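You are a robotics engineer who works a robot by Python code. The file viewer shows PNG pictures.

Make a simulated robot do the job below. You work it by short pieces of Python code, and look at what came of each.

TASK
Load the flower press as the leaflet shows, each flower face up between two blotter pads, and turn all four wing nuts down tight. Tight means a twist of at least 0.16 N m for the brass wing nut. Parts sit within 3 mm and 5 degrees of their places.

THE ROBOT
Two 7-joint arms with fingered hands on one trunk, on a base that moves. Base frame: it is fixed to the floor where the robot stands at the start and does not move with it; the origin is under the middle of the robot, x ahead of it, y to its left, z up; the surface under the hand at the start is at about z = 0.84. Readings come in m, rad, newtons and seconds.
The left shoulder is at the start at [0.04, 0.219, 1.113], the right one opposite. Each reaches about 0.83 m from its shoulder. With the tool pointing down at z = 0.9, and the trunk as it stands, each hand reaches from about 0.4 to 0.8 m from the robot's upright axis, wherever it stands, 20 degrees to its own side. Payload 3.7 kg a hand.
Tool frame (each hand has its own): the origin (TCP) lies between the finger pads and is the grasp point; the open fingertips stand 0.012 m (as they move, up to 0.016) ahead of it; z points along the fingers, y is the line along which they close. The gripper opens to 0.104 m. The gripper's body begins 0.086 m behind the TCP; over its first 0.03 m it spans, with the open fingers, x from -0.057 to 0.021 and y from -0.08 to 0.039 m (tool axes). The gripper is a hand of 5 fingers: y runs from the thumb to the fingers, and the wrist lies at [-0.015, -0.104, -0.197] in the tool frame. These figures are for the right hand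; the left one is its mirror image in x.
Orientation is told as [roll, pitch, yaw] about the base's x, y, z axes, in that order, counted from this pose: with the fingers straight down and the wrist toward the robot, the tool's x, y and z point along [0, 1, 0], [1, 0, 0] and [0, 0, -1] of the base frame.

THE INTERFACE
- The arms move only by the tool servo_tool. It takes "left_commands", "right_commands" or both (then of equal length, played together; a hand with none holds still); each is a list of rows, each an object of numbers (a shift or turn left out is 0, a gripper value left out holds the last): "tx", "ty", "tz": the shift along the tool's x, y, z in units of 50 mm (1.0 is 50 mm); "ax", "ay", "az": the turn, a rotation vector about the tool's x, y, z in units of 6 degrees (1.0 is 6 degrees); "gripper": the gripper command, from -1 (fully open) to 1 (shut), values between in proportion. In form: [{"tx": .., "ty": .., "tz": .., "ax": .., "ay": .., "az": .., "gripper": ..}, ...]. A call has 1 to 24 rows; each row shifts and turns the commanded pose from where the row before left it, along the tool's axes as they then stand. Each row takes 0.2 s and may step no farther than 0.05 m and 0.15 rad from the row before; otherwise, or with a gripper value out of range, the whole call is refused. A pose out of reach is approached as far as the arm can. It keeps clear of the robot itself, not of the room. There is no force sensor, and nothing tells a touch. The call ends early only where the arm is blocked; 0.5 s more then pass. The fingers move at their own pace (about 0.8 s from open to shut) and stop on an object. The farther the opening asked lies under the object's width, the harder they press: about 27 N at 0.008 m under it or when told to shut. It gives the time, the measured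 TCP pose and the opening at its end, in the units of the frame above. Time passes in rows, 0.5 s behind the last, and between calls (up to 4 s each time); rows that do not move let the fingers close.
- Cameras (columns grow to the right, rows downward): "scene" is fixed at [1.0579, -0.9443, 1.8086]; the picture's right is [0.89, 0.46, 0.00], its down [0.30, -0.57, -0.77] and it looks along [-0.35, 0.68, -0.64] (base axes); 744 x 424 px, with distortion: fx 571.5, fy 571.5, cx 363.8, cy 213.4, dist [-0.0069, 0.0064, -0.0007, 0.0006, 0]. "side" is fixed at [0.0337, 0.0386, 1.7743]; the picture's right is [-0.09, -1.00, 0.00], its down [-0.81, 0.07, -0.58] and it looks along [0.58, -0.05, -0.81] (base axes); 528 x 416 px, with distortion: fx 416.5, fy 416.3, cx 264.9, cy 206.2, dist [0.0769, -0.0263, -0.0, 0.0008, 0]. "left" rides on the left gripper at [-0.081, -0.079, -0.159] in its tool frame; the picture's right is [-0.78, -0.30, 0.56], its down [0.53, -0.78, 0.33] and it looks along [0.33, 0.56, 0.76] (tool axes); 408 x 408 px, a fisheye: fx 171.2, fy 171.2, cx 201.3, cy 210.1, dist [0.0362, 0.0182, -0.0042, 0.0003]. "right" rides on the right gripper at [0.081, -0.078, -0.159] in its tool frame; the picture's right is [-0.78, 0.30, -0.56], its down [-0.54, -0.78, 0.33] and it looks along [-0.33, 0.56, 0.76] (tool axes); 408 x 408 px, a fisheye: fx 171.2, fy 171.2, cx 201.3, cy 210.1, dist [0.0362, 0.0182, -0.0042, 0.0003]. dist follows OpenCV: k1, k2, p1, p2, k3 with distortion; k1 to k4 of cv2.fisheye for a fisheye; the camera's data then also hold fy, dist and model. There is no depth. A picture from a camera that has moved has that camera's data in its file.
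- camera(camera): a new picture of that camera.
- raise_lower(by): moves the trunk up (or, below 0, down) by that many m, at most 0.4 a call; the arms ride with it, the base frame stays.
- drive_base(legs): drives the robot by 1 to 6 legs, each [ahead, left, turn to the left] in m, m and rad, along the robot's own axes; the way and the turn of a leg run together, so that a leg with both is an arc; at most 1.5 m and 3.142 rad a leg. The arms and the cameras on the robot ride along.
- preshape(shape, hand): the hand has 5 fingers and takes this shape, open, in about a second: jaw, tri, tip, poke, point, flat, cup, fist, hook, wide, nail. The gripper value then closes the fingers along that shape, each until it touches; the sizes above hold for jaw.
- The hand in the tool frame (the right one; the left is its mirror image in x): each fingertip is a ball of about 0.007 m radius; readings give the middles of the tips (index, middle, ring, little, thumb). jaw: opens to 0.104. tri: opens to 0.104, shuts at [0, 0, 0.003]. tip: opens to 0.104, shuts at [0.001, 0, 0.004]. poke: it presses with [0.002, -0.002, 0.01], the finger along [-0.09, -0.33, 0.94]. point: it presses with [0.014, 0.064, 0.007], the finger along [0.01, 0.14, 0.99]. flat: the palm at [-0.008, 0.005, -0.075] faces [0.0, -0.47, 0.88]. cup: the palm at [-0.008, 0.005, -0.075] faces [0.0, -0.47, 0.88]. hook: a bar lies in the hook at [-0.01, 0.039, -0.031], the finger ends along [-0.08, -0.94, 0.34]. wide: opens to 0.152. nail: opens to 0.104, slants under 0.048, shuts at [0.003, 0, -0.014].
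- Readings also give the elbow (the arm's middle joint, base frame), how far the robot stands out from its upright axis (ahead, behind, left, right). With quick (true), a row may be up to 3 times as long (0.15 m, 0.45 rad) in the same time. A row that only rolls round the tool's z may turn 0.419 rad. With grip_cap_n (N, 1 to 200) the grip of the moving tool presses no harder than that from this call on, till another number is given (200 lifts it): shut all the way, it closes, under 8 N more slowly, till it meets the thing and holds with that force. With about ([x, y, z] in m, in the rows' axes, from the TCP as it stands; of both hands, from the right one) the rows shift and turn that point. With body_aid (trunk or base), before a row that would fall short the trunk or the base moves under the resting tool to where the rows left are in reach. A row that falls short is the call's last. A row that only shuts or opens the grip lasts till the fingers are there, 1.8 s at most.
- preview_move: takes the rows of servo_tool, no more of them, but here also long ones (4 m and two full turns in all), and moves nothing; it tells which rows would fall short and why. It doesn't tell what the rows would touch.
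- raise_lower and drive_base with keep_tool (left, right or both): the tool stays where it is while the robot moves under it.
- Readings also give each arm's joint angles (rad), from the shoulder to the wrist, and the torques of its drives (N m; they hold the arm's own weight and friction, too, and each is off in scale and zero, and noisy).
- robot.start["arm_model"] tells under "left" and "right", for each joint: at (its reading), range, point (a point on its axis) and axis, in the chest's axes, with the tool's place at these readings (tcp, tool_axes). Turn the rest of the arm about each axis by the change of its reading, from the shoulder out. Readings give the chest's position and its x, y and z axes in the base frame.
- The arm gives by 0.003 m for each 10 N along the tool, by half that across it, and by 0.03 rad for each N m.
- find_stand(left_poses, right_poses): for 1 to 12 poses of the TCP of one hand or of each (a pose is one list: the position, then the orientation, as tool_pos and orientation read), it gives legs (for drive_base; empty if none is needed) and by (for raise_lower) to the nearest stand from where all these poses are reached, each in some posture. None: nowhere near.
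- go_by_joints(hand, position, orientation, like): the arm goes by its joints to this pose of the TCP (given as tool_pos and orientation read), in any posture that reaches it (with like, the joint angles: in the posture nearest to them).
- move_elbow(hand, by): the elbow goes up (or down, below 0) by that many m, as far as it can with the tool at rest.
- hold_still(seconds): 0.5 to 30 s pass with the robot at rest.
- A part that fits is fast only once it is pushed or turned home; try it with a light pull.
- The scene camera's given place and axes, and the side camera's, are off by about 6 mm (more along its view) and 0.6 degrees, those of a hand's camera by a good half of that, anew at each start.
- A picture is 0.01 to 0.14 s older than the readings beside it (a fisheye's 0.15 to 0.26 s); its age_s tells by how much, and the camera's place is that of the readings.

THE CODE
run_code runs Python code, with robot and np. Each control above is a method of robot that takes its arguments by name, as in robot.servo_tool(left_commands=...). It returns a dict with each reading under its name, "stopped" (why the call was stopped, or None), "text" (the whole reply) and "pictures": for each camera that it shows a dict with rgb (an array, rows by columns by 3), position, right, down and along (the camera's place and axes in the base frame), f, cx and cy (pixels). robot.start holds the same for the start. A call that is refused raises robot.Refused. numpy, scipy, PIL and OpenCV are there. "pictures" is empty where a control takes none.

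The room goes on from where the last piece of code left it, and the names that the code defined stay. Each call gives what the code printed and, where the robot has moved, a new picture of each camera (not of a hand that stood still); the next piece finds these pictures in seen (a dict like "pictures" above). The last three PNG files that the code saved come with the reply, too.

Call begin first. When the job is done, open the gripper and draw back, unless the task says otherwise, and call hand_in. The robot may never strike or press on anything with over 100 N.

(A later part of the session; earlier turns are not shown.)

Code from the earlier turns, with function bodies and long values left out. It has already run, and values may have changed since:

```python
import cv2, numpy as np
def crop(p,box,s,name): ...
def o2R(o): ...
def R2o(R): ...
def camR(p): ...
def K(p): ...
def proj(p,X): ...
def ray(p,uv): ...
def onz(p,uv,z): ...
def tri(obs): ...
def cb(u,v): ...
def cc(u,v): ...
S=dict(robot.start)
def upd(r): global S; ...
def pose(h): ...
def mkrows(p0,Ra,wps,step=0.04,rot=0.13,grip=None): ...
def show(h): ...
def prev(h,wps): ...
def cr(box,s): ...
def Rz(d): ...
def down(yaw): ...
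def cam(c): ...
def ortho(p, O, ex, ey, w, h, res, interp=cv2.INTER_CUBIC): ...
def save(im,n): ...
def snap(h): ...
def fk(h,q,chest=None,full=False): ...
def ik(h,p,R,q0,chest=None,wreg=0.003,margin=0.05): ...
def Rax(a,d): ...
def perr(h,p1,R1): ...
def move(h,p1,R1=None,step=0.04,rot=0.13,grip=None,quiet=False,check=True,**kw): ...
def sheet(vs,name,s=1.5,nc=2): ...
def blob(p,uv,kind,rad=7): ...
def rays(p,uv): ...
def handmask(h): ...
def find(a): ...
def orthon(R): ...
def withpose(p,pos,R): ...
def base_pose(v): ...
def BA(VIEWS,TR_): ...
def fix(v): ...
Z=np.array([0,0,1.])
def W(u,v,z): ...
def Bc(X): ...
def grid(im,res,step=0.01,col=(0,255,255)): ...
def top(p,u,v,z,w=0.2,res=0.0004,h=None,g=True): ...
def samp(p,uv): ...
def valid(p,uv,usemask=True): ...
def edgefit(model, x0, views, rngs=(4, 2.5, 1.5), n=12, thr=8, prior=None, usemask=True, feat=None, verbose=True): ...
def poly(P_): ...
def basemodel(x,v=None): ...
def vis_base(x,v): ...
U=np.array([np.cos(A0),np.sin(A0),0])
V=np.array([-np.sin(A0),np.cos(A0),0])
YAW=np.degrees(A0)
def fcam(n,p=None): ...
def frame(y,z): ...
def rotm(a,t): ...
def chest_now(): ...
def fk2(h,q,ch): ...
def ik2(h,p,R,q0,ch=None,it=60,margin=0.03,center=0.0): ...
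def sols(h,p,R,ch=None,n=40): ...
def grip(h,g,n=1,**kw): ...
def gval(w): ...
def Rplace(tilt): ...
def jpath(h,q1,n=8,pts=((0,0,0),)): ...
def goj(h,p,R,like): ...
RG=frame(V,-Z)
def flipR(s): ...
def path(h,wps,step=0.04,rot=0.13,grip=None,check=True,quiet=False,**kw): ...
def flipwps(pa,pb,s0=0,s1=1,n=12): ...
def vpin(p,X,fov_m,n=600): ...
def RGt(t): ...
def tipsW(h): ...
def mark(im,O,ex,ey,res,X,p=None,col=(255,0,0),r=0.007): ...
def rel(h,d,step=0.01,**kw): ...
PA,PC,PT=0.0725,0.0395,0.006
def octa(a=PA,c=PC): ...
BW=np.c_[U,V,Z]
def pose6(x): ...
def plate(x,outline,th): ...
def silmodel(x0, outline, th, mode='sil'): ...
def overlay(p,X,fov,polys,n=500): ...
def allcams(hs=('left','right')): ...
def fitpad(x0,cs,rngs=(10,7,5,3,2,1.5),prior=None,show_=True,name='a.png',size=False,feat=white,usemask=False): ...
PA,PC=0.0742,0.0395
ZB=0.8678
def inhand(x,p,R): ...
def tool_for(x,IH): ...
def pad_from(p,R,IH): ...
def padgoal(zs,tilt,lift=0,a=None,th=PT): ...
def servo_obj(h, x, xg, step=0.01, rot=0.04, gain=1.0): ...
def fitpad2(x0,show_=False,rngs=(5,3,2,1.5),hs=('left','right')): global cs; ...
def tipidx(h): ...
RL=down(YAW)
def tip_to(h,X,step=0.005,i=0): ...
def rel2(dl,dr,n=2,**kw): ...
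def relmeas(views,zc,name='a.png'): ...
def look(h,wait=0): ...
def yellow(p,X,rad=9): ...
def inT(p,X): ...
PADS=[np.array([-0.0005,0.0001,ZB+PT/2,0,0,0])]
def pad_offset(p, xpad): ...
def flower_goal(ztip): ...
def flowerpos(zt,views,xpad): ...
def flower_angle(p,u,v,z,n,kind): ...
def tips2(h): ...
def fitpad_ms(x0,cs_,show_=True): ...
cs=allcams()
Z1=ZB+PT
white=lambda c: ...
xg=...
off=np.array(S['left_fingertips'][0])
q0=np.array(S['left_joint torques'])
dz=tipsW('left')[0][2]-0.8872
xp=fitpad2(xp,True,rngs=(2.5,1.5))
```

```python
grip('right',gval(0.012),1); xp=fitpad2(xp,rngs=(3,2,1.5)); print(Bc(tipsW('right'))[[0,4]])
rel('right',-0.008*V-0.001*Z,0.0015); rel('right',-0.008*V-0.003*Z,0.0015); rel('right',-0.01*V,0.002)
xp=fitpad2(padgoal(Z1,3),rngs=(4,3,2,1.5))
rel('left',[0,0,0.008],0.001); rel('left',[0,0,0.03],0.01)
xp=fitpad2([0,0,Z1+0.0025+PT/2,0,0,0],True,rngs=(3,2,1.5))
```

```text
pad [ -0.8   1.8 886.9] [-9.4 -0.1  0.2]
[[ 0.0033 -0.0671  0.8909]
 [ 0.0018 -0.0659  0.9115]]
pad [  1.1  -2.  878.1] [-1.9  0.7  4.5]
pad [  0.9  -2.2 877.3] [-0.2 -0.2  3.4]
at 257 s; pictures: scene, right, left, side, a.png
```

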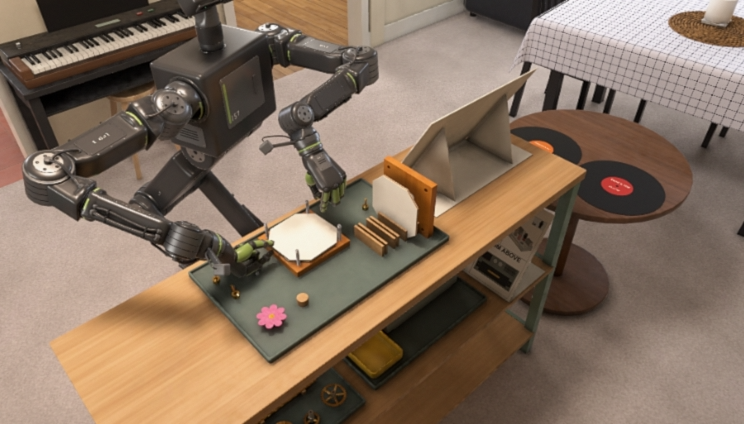

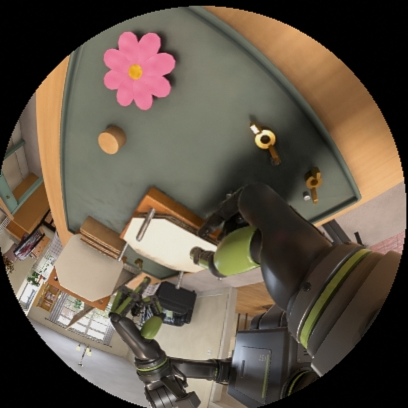

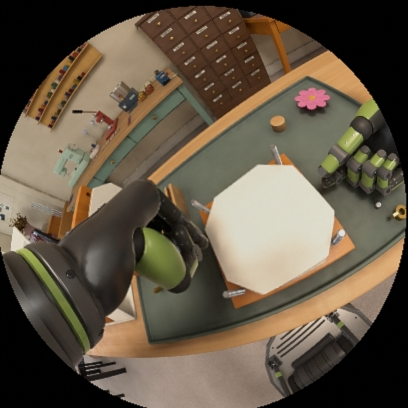

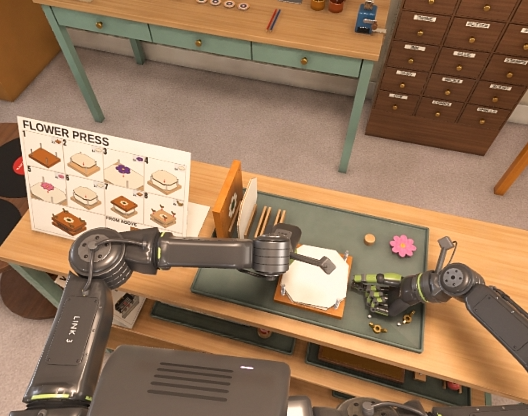

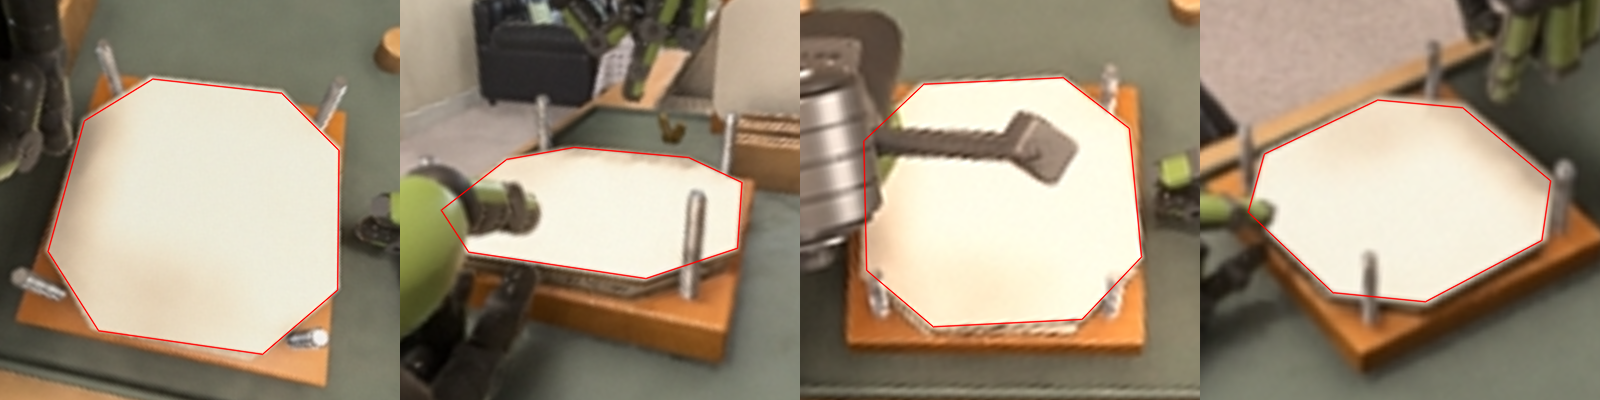

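```python
pr_low=cs[1]
rel('right',-0.01*V+0.06*Z,0.02)
move('left',W(0.075,0.075,1.0),down(YAW),quiet=True)
move('right',W(0.0,-0.13,0.97),Rplace(0),quiet=True)
upd(robot.hold_still(seconds=0.5))
xp=fitpad2(xp,True,rngs=(2.5,1.5))
save(np.hstack([top(cs[0],0,0,0.881,0.2,0.00027),top(cs[3],0,0,0.881,0.2,0.00027)]),'b.png')
save(vpin(pr_low,W(0.03,-0.06,0.875),0.1,800)[250:550],'c.png')
```

```text
pad [  0.7  -2.  877.5] [-0.   0.1  3.6]
at 261 s; pictures: scene, right, left, side, a.png, b.png, c.png
```

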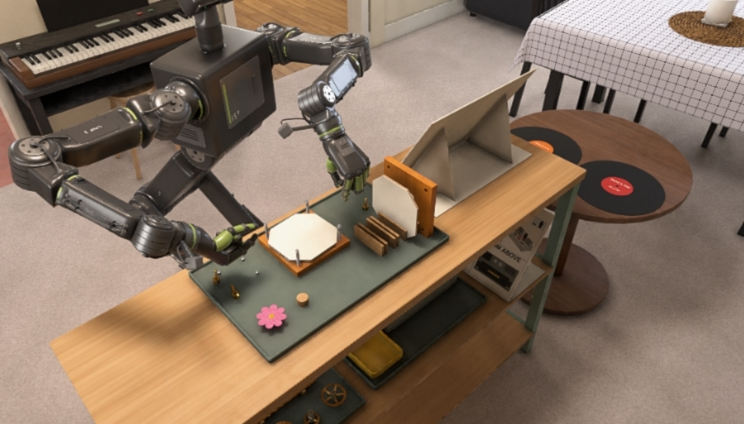

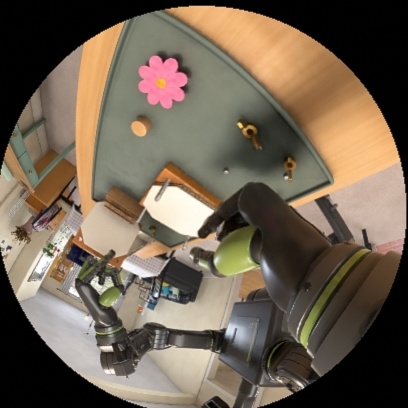

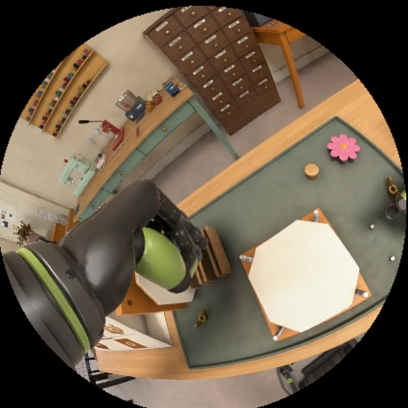

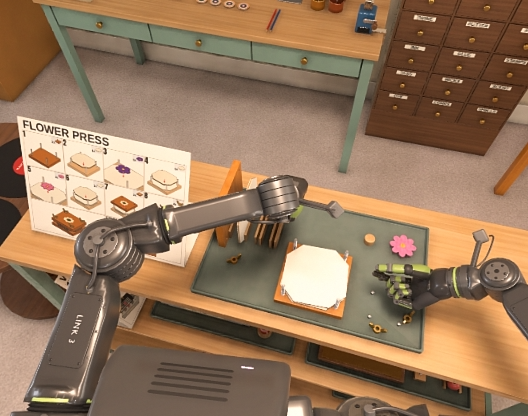

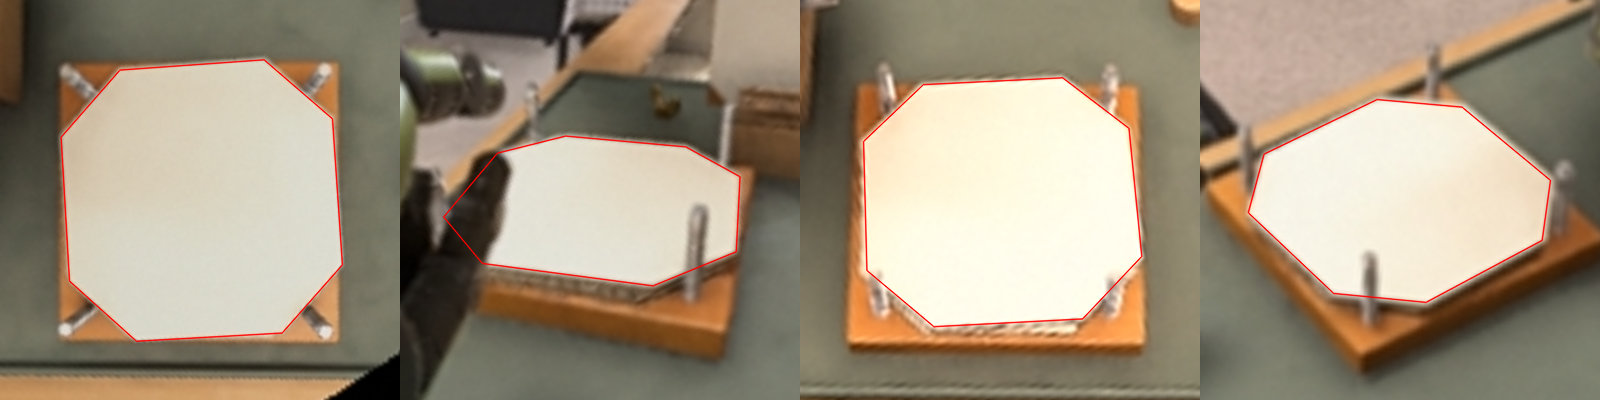

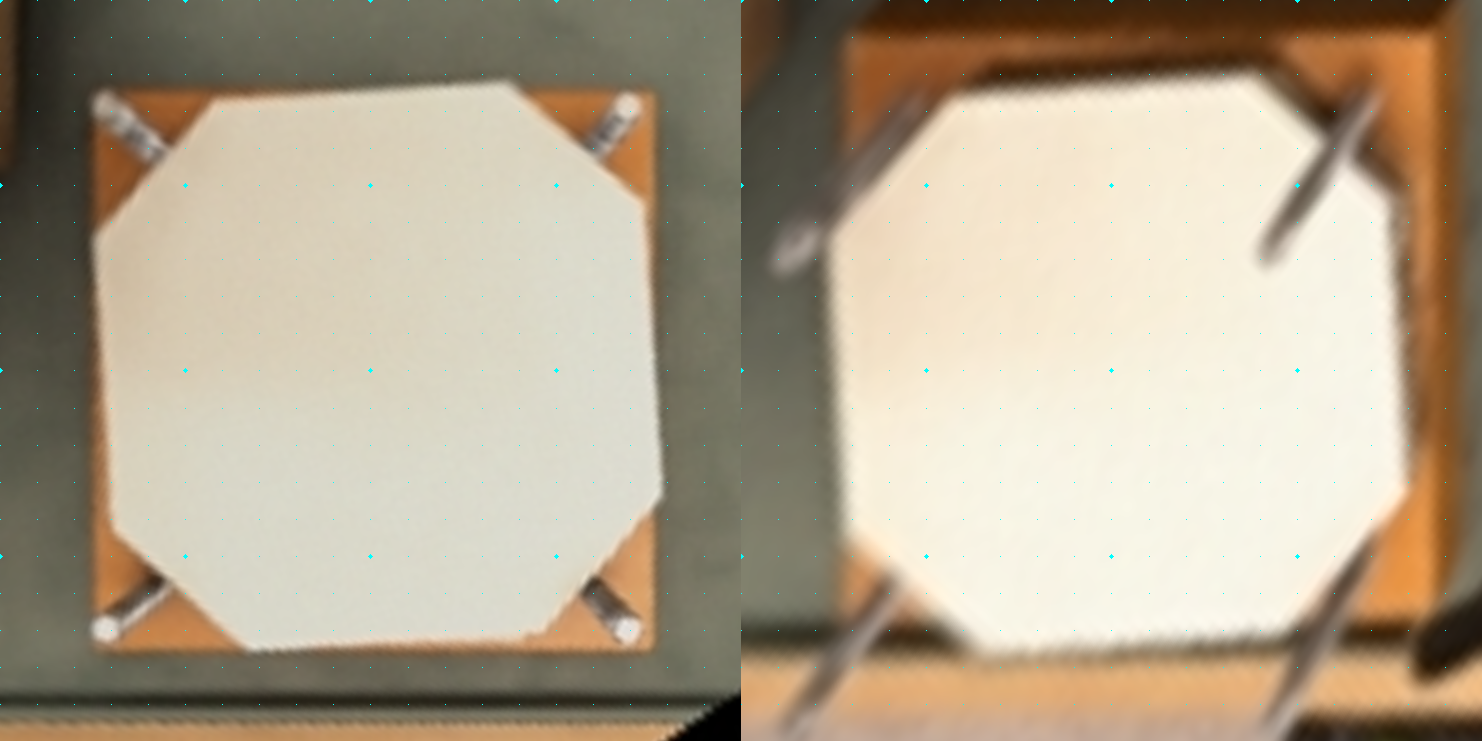

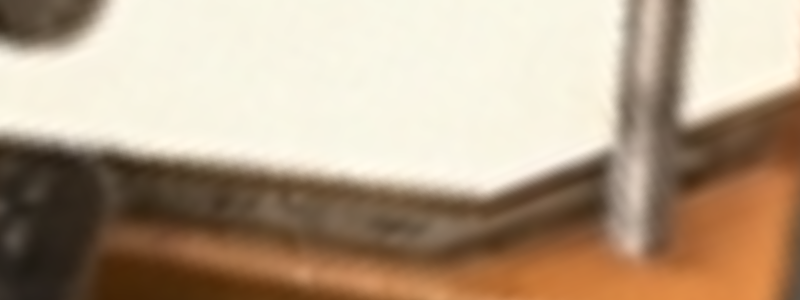

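```python
move('left',W(0.03,0.14,1.06),down(YAW),quiet=True)
move('right',W(0.02,-0.12,1.03),Rplace(0),quiet=True)
path('right',flipwps(W(0.02,-0.12,1.03),W(0.06,-0.12,1.03),1,0),rot=0.135,quiet=True)
RN=down(YAW+1.8)
move('right',W(0.0,-0.10,0.96),RN,grip=gval(0.045),quiet=True); grip('right',gval(0.045))
move('right',W(0.0,-0.094,0.8855),RN,step=0.015)
print(Bc(tipsW('right'))[[0,4]])
def fitflat(x0,views,show_=True,pz=0.0005):
    x=edgefit(lambda x,v:poly(plate(x,octa(PA+0.0004,PC),PT)[0]),x0,views,rngs=(3,2,1.5),feat=white,thr=12,prior=[.01,.01,pz,.003,.003,.2],verbose=False)
    print('pad',(x[:3]*1000).round(1),np.degrees(x[3:6]).round(1)); return x
upd(robot.hold_still(seconds=0.5)); cs=allcams(); xp=fitflat(xp,cs)
O=W(0,-0.04,0.8805); save(mark(top(cs[1],0,-0.04,0.8805,0.16,0.00025),O,-V,U,0.00025,tipsW('right')[[0,4]],cs[1]),'a.png')
```

```text
right pos [ 0.4214 -0.2054  0.8842] ori [-0.003  0.    -0.327] open 0.0435 q [0.909, 1.422, -0.988, 2.445, 0.824, -1.442, 1.353] t 273.4
[[ 0.0291 -0.0943  0.8806]
 [-0.0297 -0.0957  0.8808]]
pad [  0.9  -1.4 877.1] [-0.1  0.1  3.4]
at 274 s; pictures: scene, right, left, side, a.png
```

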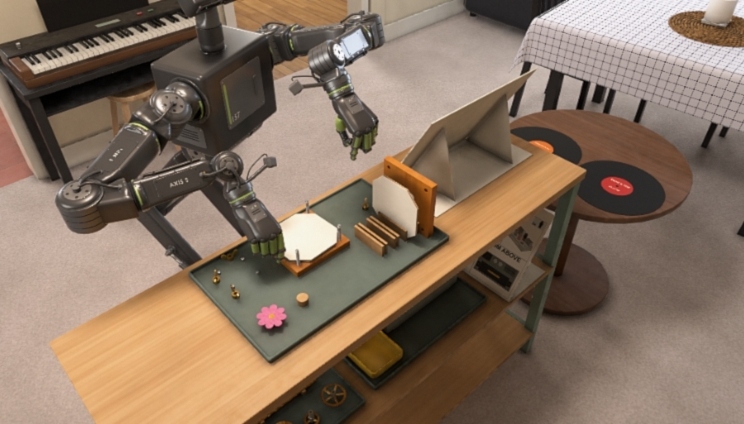

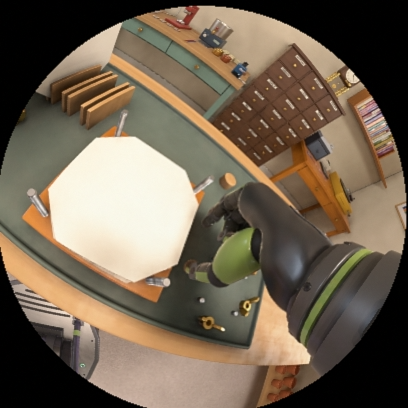

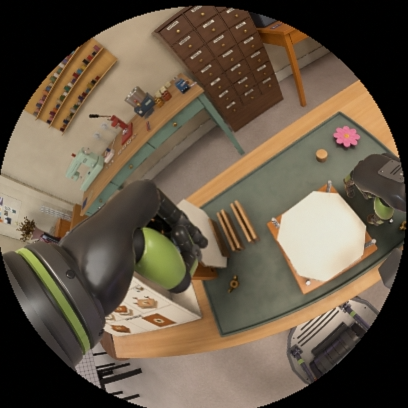

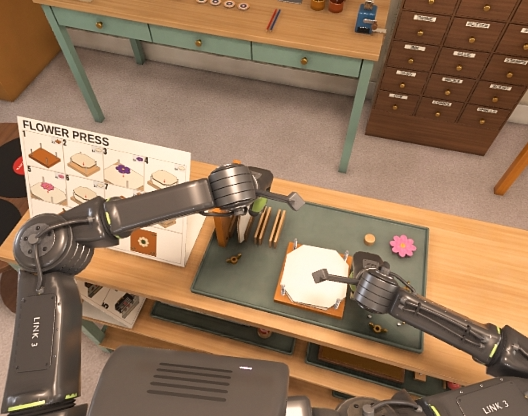

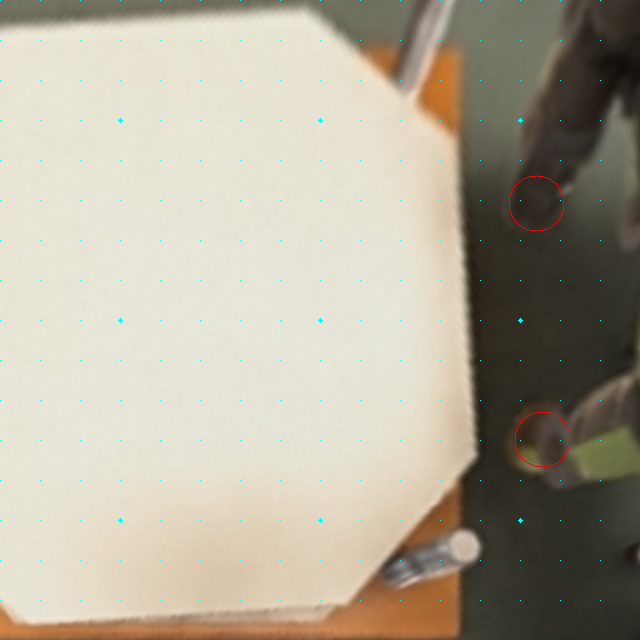

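```python
def still(): return [look('left'),fcam('scene')]
x0_=fitflat(xp,still())
rel('right',0.0075*V,0.002)
for k in range(8):
    rel('right',0.0008*V,0.001); x=fitflat(xp,still()); print('   tips',Bc(tipsW('right'))[[0,4],1])
    if np.degrees(x[5])<2.1 or x[1]-x0_[1]>0.0015: break
xp=x
```

```text
pad [  1.1  -1.2 877.5] [ 0.6 -0.   3.3]
pad [  0.6  -0.8 876.9] [ 0.7 -0.1  3.1]
   tips [-0.0867 -0.088 ]
pad [  0.6  -0.9 877. ] [ 0.7 -0.   3.1]
   tips [-0.0861 -0.0875]
pad [  0.7  -0.9 877. ] [0.7 0.  3. ]
   tips [-0.086  -0.0874]
pad [  0.6  -0.9 877.1] [0.6 0.  3. ]
   tips [-0.086  -0.0874]
pad [  0.6  -0.9 877.1] [0.6 0.  2.9]
   tips [-0.0851 -0.0864]
pad [  0.9  -0.3 877.3] [0.5 0.  2.4]
   tips [-0.0841 -0.0855]
pad [  0.9   0.  877. ] [0.8 0.1 2.2]
   tips [-0.0827 -0.0841]
pad [  1.3   0.9 877.1] [0.7 0.  1.7]
   tips [-0.0819 -0.0832]
at 279 s; pictures: scene, right, side
```

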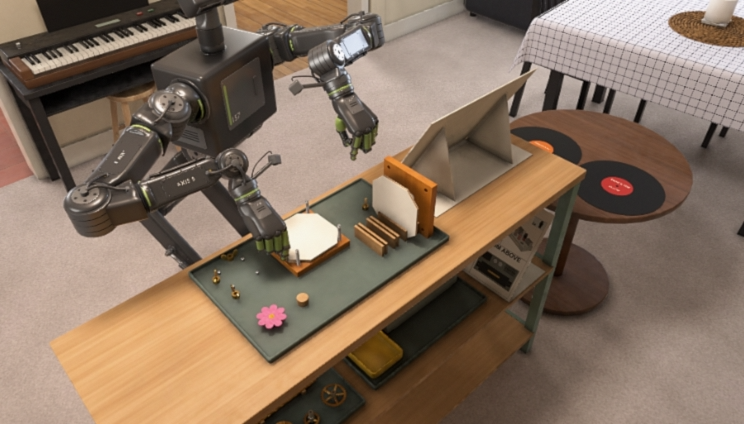

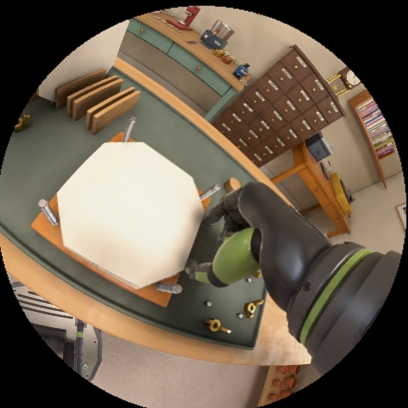

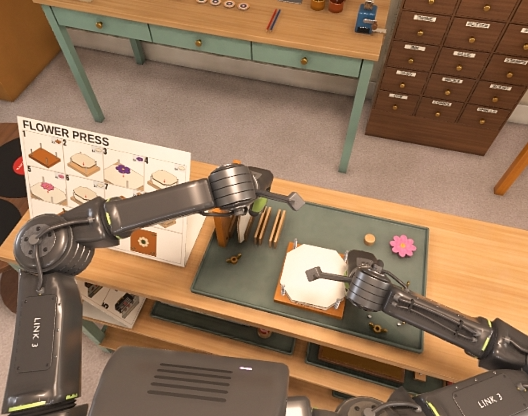

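```python
rel('right',-0.012*V,0.004); rel('right',0.07*Z-0.03*V,0.02)
move('right',W(0.13,-0.19,0.96),down(YAW+22.5),quiet=True)
def basecorners(x,v):
    out=[]
    for A,B in basemodel(x): out+= [(A,A+(B-A)*0.17),(B,B+(A-B)*0.17)]
    return out
def overhead(x0,name='a.png'):
    move('left',W(0.076,0.078,1.035),down(YAW),quiet=True)
    p=look('left',0.5)
    xb_=edgefit(basecorners,[0,0,ZB,0,0.0793,0.0793],[p],rngs=(2.5,1.5),n=6,prior=[.01,.01,.003,.05,1e-5,1e-5],verbose=False)
    q=dict(p); q['position']=p['position']-BW@(xb_[:3]-[0,0,ZB])
    print('base seen at',(xb_[:3]*1000).round(1),np.degrees(xb_[3]).round(2))
    x=fitflat(x0,[q],pz=0.0003); save(top(q,0,0,x[2]+PT/2,0.2,0.0003),name); return x,q
xp,q=overhead(np.array([0.001,0,0.8773,0,0,0.03]))
x2=fitflat(xp,[fcam('scene'),fcam('side')])
```

```text
base seen at [ -0.3   0.4 867.5] 0.12
pad [  1.5   0.5 878.2] [-0.1 -0.   1.4]
pad [  1.5   0.7 877.5] [0.3 0.1 1.7]
at 284 s; pictures: scene, right, left, side, a.png
```

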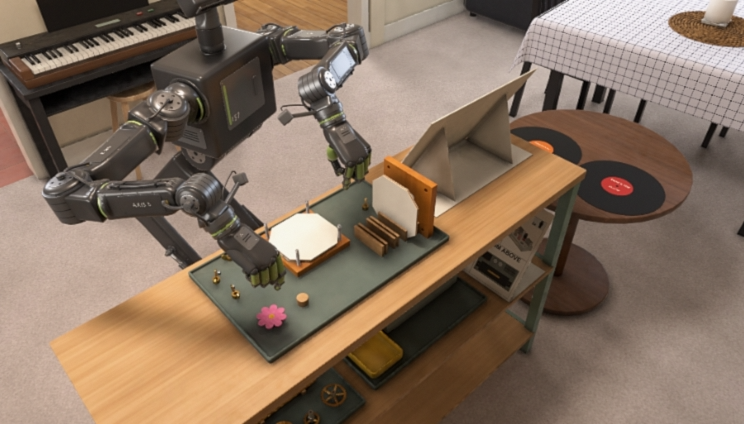

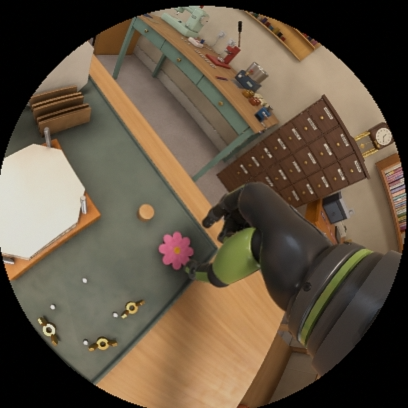

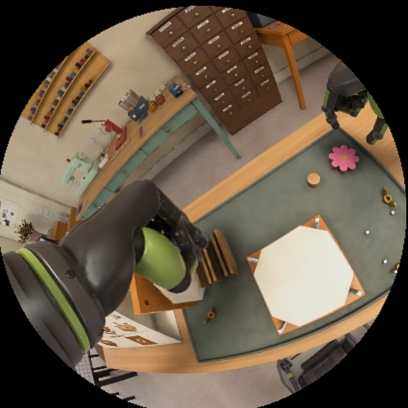

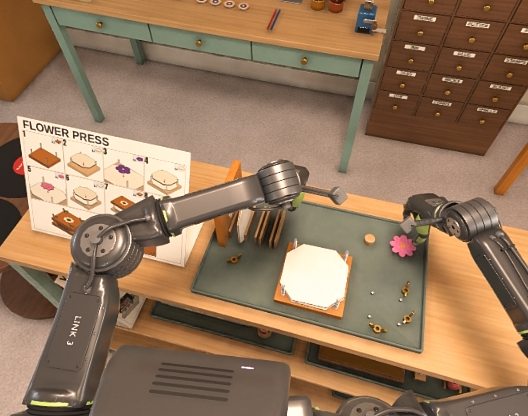

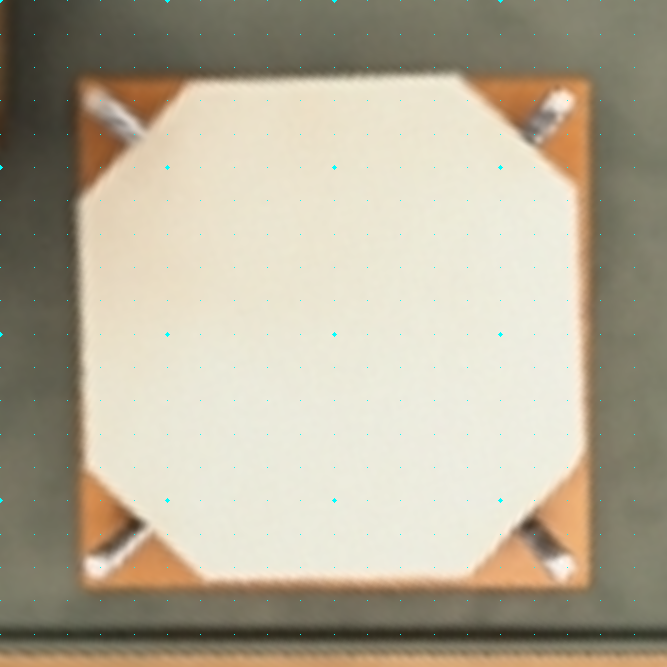

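```python
PADS.append(np.array([0.0015,0.0006,0.8777,0,0,np.radians(1.5)]))
move('left',W(-0.12,0.24,1.10),down(YAW),quiet=True)
upd(robot.preshape(shape='tri',hand='right')); grip('right',gval(0.078),grip_cap_n=3)
RF=down(YAW+67.5); FP=W(0.1443,-0.1955,0.8667)
move('right',FP+[0,0,0.07],RF,quiet=True)
move('right',FP+[0,0,0.025],RF,step=0.02)
pr=look('right',0.5); Xf=onz(pr,blob(pr,proj(pr,FP)[0],'y',12),0.8667); print(Bc(Xf),Bc(pr['tp']))
move('right',np.r_[Xf[:2],0.8703]+RF@[0,0.001,0],RF,step=0.008)
pr=look('right',0.5); print(Bc(onz(pr,yellow(pr,FP,12),0.8667)),Bc(tipsW('right'))[[0,1,4]])
save(vpin(pr,FP,0.12,500),'a.png')
```

```text
right pos [ 0.5225 -0.3491  0.8893] ori [ 0.002 -0.004  0.823] open 0.077 q [0.977, 1.316, -0.881, 1.351, 1.909, -1.223, -0.916] t 291.8
[ 0.1446 -0.1954  0.8667] [ 0.1455 -0.1948  0.8904]
right pos [ 0.5194 -0.3497  0.8692] ori [0.001 0.003 0.822] open 0.077 q [0.932, 1.316, -0.89, 1.354, 1.913, -1.178, -0.934] t 293.5
[ 0.1444 -0.1952  0.8667] [[ 0.1542 -0.1492  0.8654]
 [ 0.169  -0.155   0.8654]
 [ 0.1256 -0.2387  0.8664]]
at 294 s; pictures: scene, right, left, side, a.png
```

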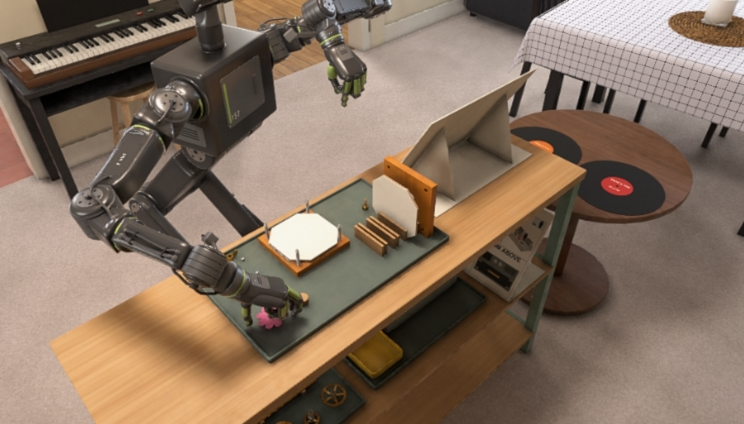

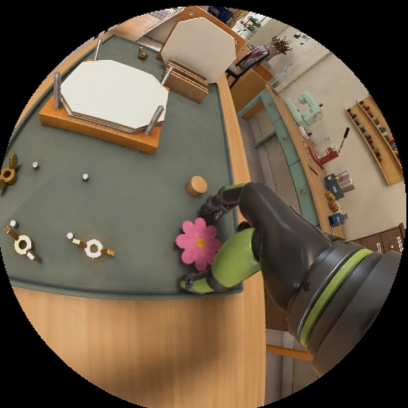

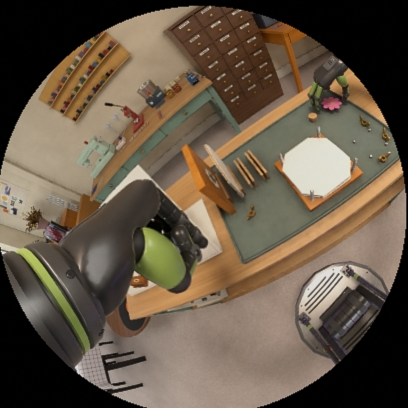

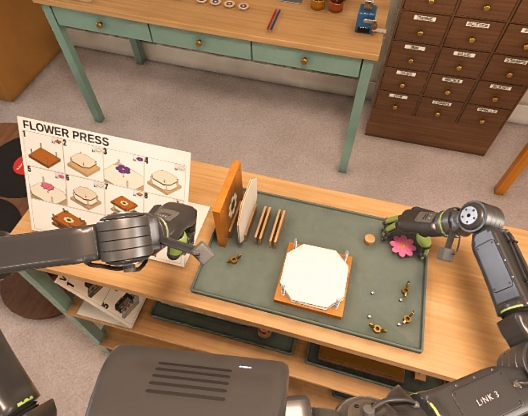

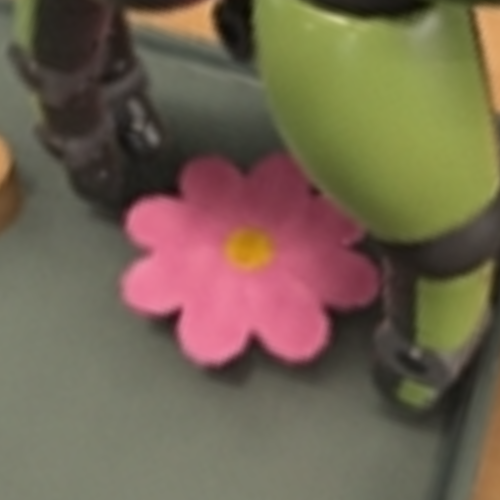

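```python
rel('right',[0,0,0.0013]+0.0005*U,0.001)
grip('right',1,1,grip_cap_n=3); grip('right',1,5); print(S['right_opening'],np.array(S['right_fingertips'])[[0,1,4]].ravel())
pr=look('right'); b0=yellow(pr,FP,12); FT=inT(pr,onz(pr,b0,0.8667)); print(b0,FT)
rel('right',[0,0,0.012],0.004); pr=look('right'); b1=yellow(pr,pr['tp']+pr['tR']@FT,12); print(b1,S['right_opening'])
assert np.linalg.norm(b1-b0)<1.5
rel('right',[0,0,0.07],0.012)
move('right',W(0,0,0.955)-RF@FT,RF,step=0.025,quiet=True)
for z in(0.91,0.893):
    move('right',W(0,0,z)-RF@FT,RF,step=0.01,quiet=True)
    pr=look('right',0.5); d=pad_offset(pr,PADS[-1]); Xf=Bc(pr['tp']+pr['tR']@FT); print('err',(d[:3]*1000).round(1),'flower',((Xf-d[:3])*1000).round(1),yellow(pr,pr['tp']+pr['tR']@FT,12))
print(flower_angle(pr,Xf[0],Xf[1],Xf[2]-0.0005,8,'pink'))
save(top(pr,0,0,Xf[2],0.2,0.0003),'a.png')
```

```text
0.0578 [ 0.0094  0.0345  0.0037 -0.0094  0.0346  0.0041  0.0005 -0.0381  0.0036]
[199.7211 243.3566] [-0.0018 -0.0002  0.0051]
[199.5907 243.3175] 0.0578
err [0.5 0.2 0.2] flower [ -1.8  -1.8 911.2] [199.6724 243.3315]
err [ 1.2 -0.4 -0.9] flower [ -0.5  -0.4 893.5] [199.6855 243.3579]
(np.float64(-1.0), np.float64(0.5), np.float64(1.5))
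at 305 s; pictures: scene, right, side, a.png
```

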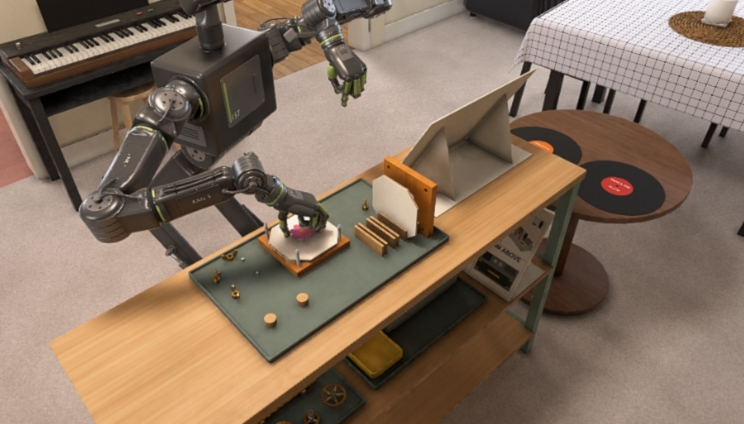

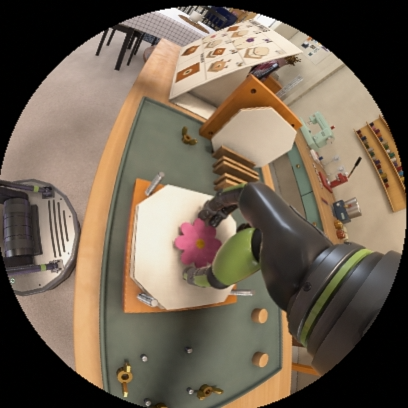

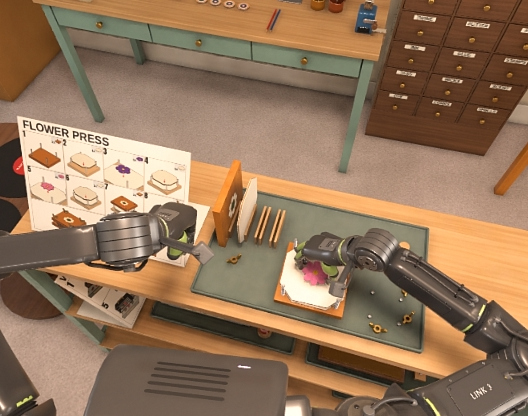

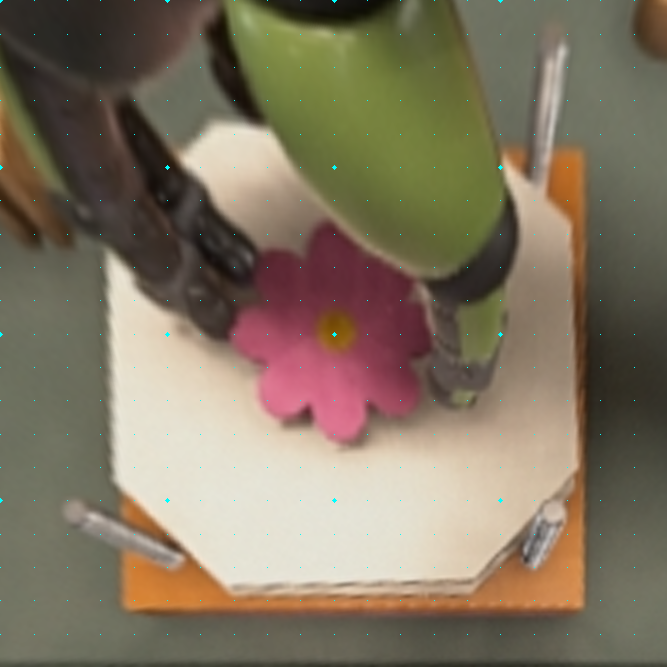

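```python
p,R=pose('right'); c=p+R@FT; R2=Rz(-4)@R
move('right',c+0.0012*U+0.0005*V-0.0052*Z-R2@FT,R2,step=0.002,rot=0.02,quiet=True)
pr=look('right',0.5); d=pad_offset(pr,PADS[-1]); Xf=Bc(pr['tp']+pr['tR']@FT); print('err',(d[:3]*1000).round(1),'flower',((Xf-d[:3])*1000).round(1))
grip('right',gval(0.07),1); grip('right',gval(0.078),1); print(S['right_opening'])
rel('right',[0,0,0.02],0.005); rel('right',[0,0,0.05],0.02)
move('right',W(0.10,-0.16,1.0),RF,quiet=True)
xp,q=overhead(PADS[-1]); print(flower_angle(q,0,0,0.8825,8,'pink'))
cs=[q,look('right'),fcam('side'),fcam('scene')]
print('tri',Bc(tri([(p,blob(p,proj(p,W(0,0,0.883))[0],'y',9 if 'h' in p else 4)) for p in cs[:2]])[0]))
```

```text
err [ 1.1 -1.1 -0.3] flower [  0.3   0.5 888.2]
0.0793
base seen at [ -0.5  -0.6 866.5] -0.03
pad [  1.6   0.6 878.7] [-0.   0.   1.4]
(np.float64(0.7), np.float64(0.9), np.float64(-2.0))
tri [0.0001 0.0008 0.881 ]
at 315 s; pictures: scene, right, left, side, a.png
```

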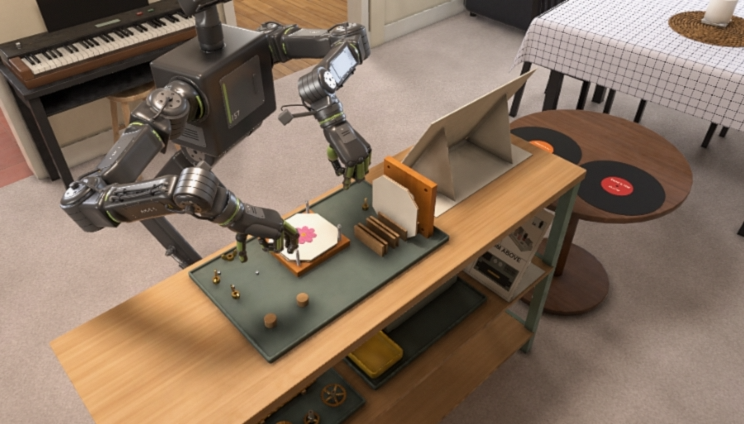

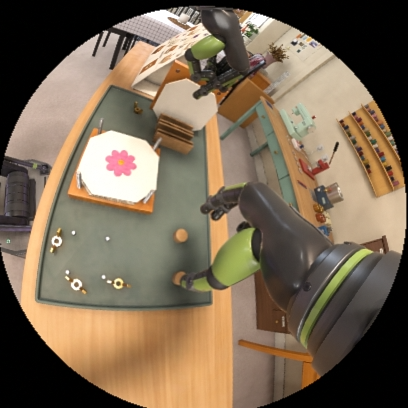

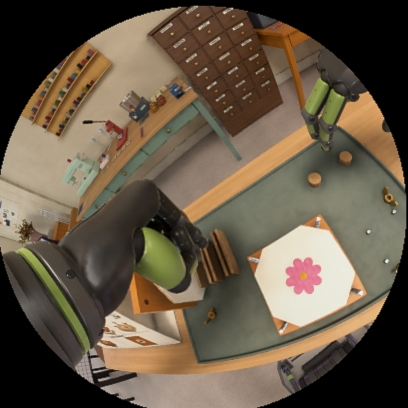

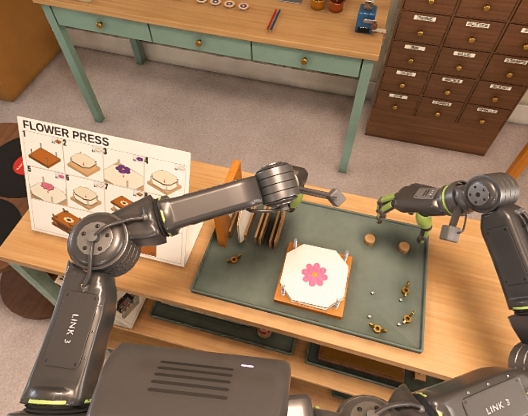

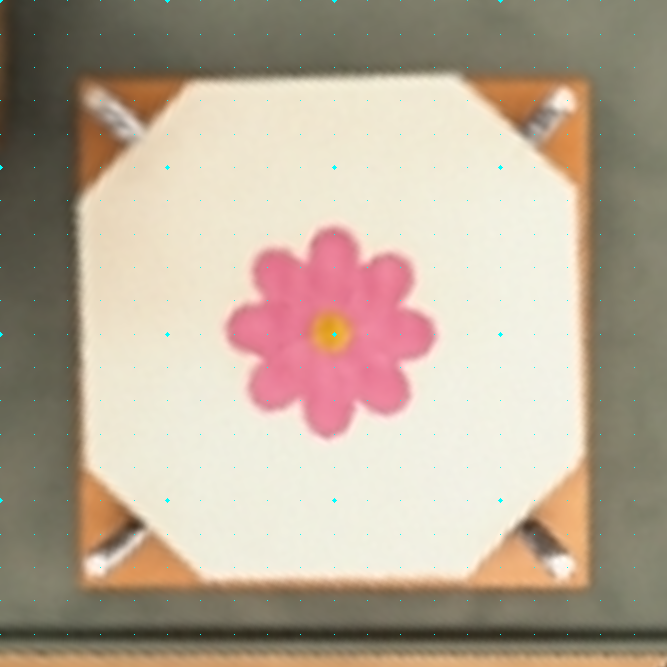

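```python
move('left',W(-0.12,0.27,1.10),down(YAW),quiet=True)
upd(robot.preshape(shape='tip',hand='left')); grip('left',gval(0.045))
upd(robot.preshape(shape='tip',hand='right')); grip('right',gval(0.015),grip_cap_n=15)
move('right',W(0.1075,0.0,1.08),RG,quiet=True)
move('right',W(0.1075,0.17,1.075),RGt(12),quiet=True)
move('right',W(0.1075,0.194,1.022),RGt(12),step=0.02)
move('left',W(-0.13,0.28,1.07),down(YAW))
pl=look('left',0.5); pr=look('right'); O=W(0.1075,0.2,1.0); print(Bc(tipsW('right'))[[0,4]],Bc(pl['position']))
save(np.hstack([mark(grid(ortho(pl,O,-V,Z,0.16,0.16,0.0003),0.0003),O,-V,Z,0.0003,tipsW('right')[[0,4]],pl),vpin(pr,W(0.1075,0.196,1.005),0.12,533)]),'a.png')
```

```text
right pos [0.6227 0.0283 1.0229] ori [ 0.002 -0.21   1.211] open 0.0135 q [1.353, 0.522, -0.885, 1.311, 1.642, -1.316, -0.524] t 327.5
left pos [0.4294 0.189  1.0703] ori [ 0.001 -0.002 -0.351] open 0.0425 q [1.934, 0.716, -1.363, 2.217, -1.684, 1.51, -1.955] t 328.8
[[0.1096 0.2086 1.0211]
 [0.1096 0.1798 1.0158]] [-0.2044  0.1923  1.2215]
at 329 s; pictures: scene, right, left, side, a.png
```

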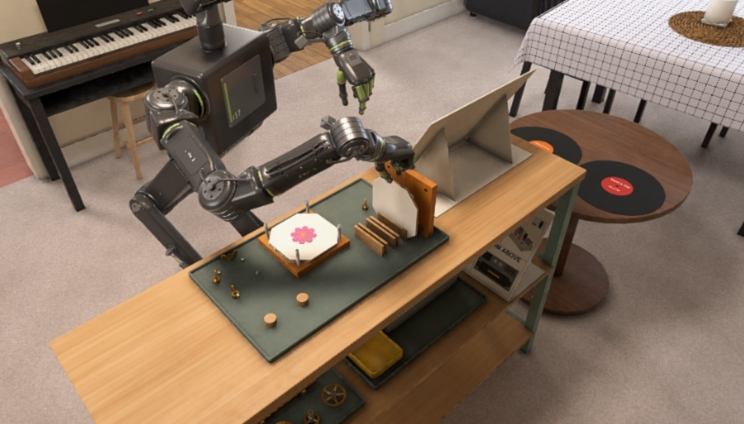

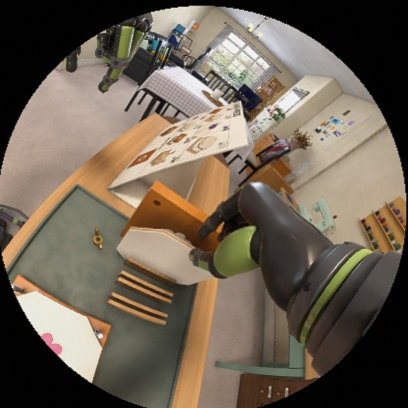

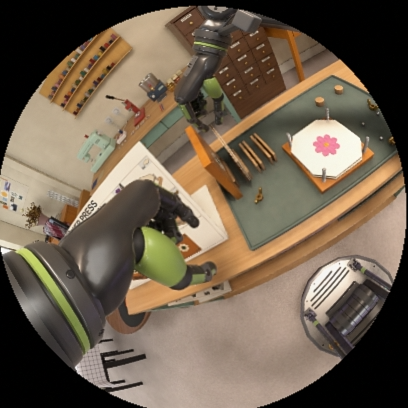

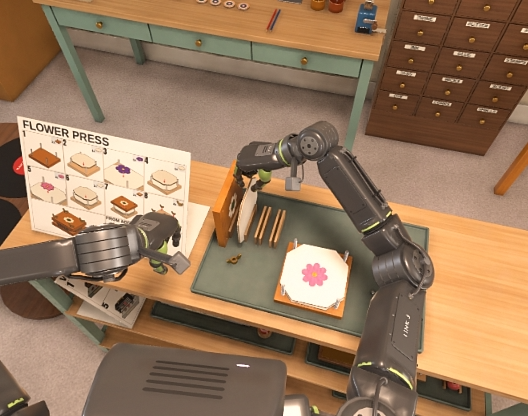

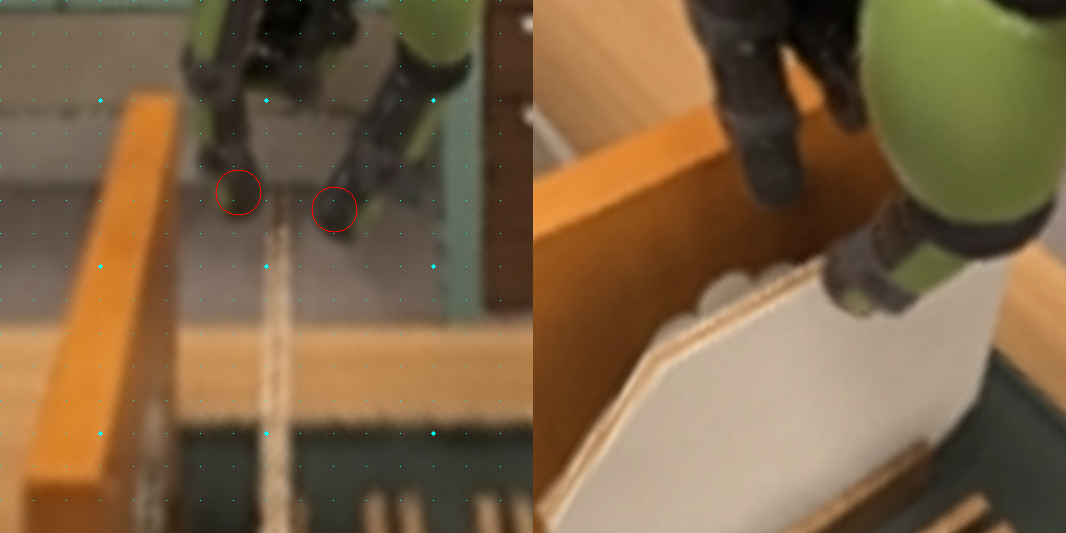

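```python
move('right',W(0.108,0.1952,0.9925),RGt(11),step=0.008,quiet=True)
pl=look('left'); ims=[vpin(pl,W(0.1075,0.2,0.99),0.16,450)]
move('right',W(0.108,0.1958,0.9925),RGt(5),step=0.01,grip=gval(0.011),quiet=True)
grip('right',gval(0.001),2); print(S['right_opening'],tips2('right'))
pl=look('left'); ims.append(vpin(pl,W(0.1075,0.2,0.99),0.16,450))
p,R=pose('right'); move('right',p+[0,0,0.018],RGt(1),step=0.006,quiet=True)
rel('right',[0,0,0.028],0.006); print(S['right_opening'],tips2('right'))
pl=look('left'); ims.append(vpin(pl,W(0.1075,0.2,0.97),0.24,450))
save(np.hstack(ims),'a.png')
```

```text
0.0002 [ 0.0007  0.0062  0.004  -0.0001 -0.0058  0.0042]
0.0002 [ 0.0018  0.0056  0.0041 -0.0001 -0.0058  0.0042]
at 335 s; pictures: scene, right, side, a.png
```

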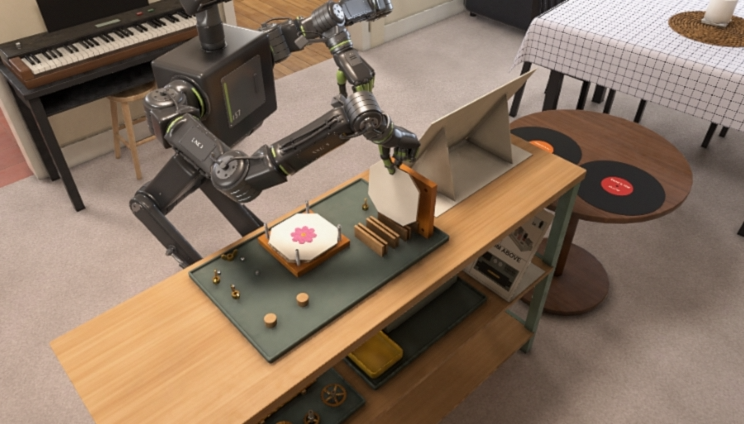

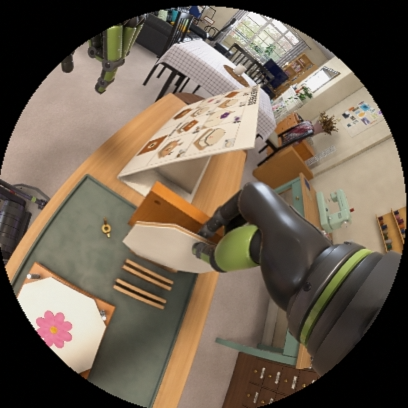

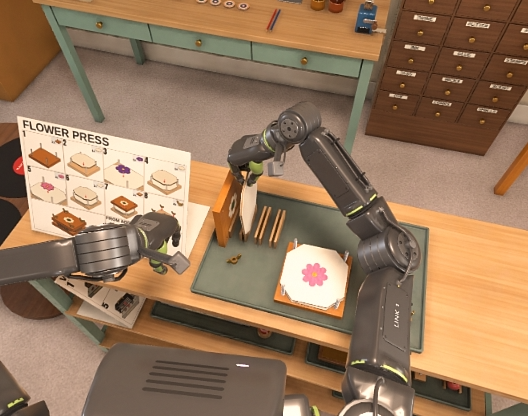

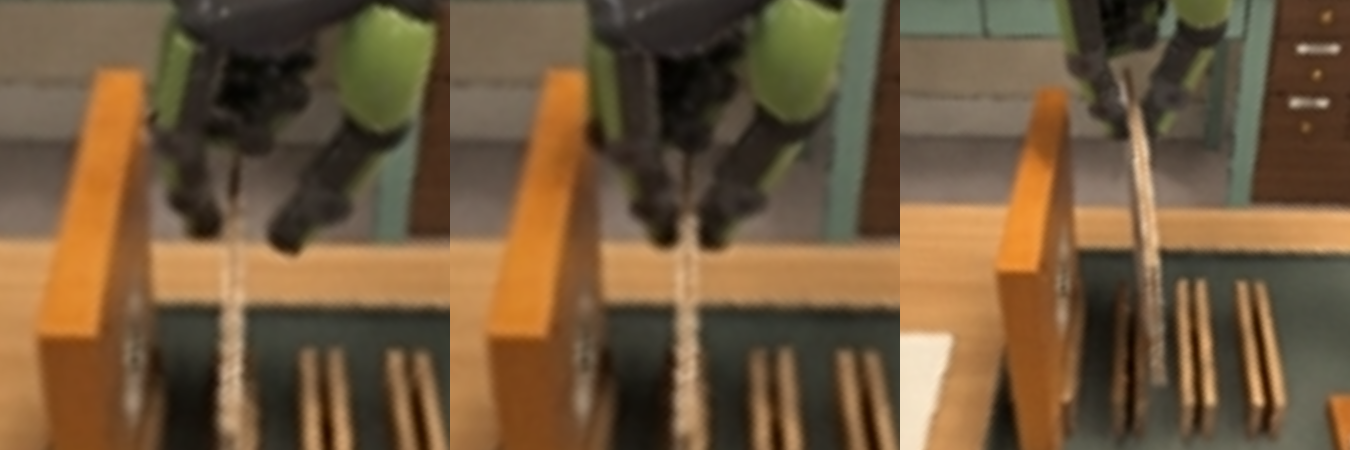

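```python
a=look('right'); rel('right',[0,0,0.03],0.01); b=look('right',1.0)
move('right',W(0.1075,0.12,1.08),RG,step=0.02,quiet=True)
move('right',W(0.09,-0.04,1.10),RG,step=0.025,quiet=True); print(S['right_opening'],tips2('right')); c=look('right')
ims=[]
for p in(a,b,c):
    ims.append(grid(ortho(p,p['tp']+p['tR']@[0,-0.003,0.06],p['tR'][:,0],-p['tR'][:,2],0.2,0.2,0.0005),0.0005))
save(np.hstack(ims),'a.png')
```

```text
0.0002 [ 0.0018  0.0056  0.0041  0.001  -0.007   0.0027]
at 341 s; pictures: scene, right, side, a.png
```

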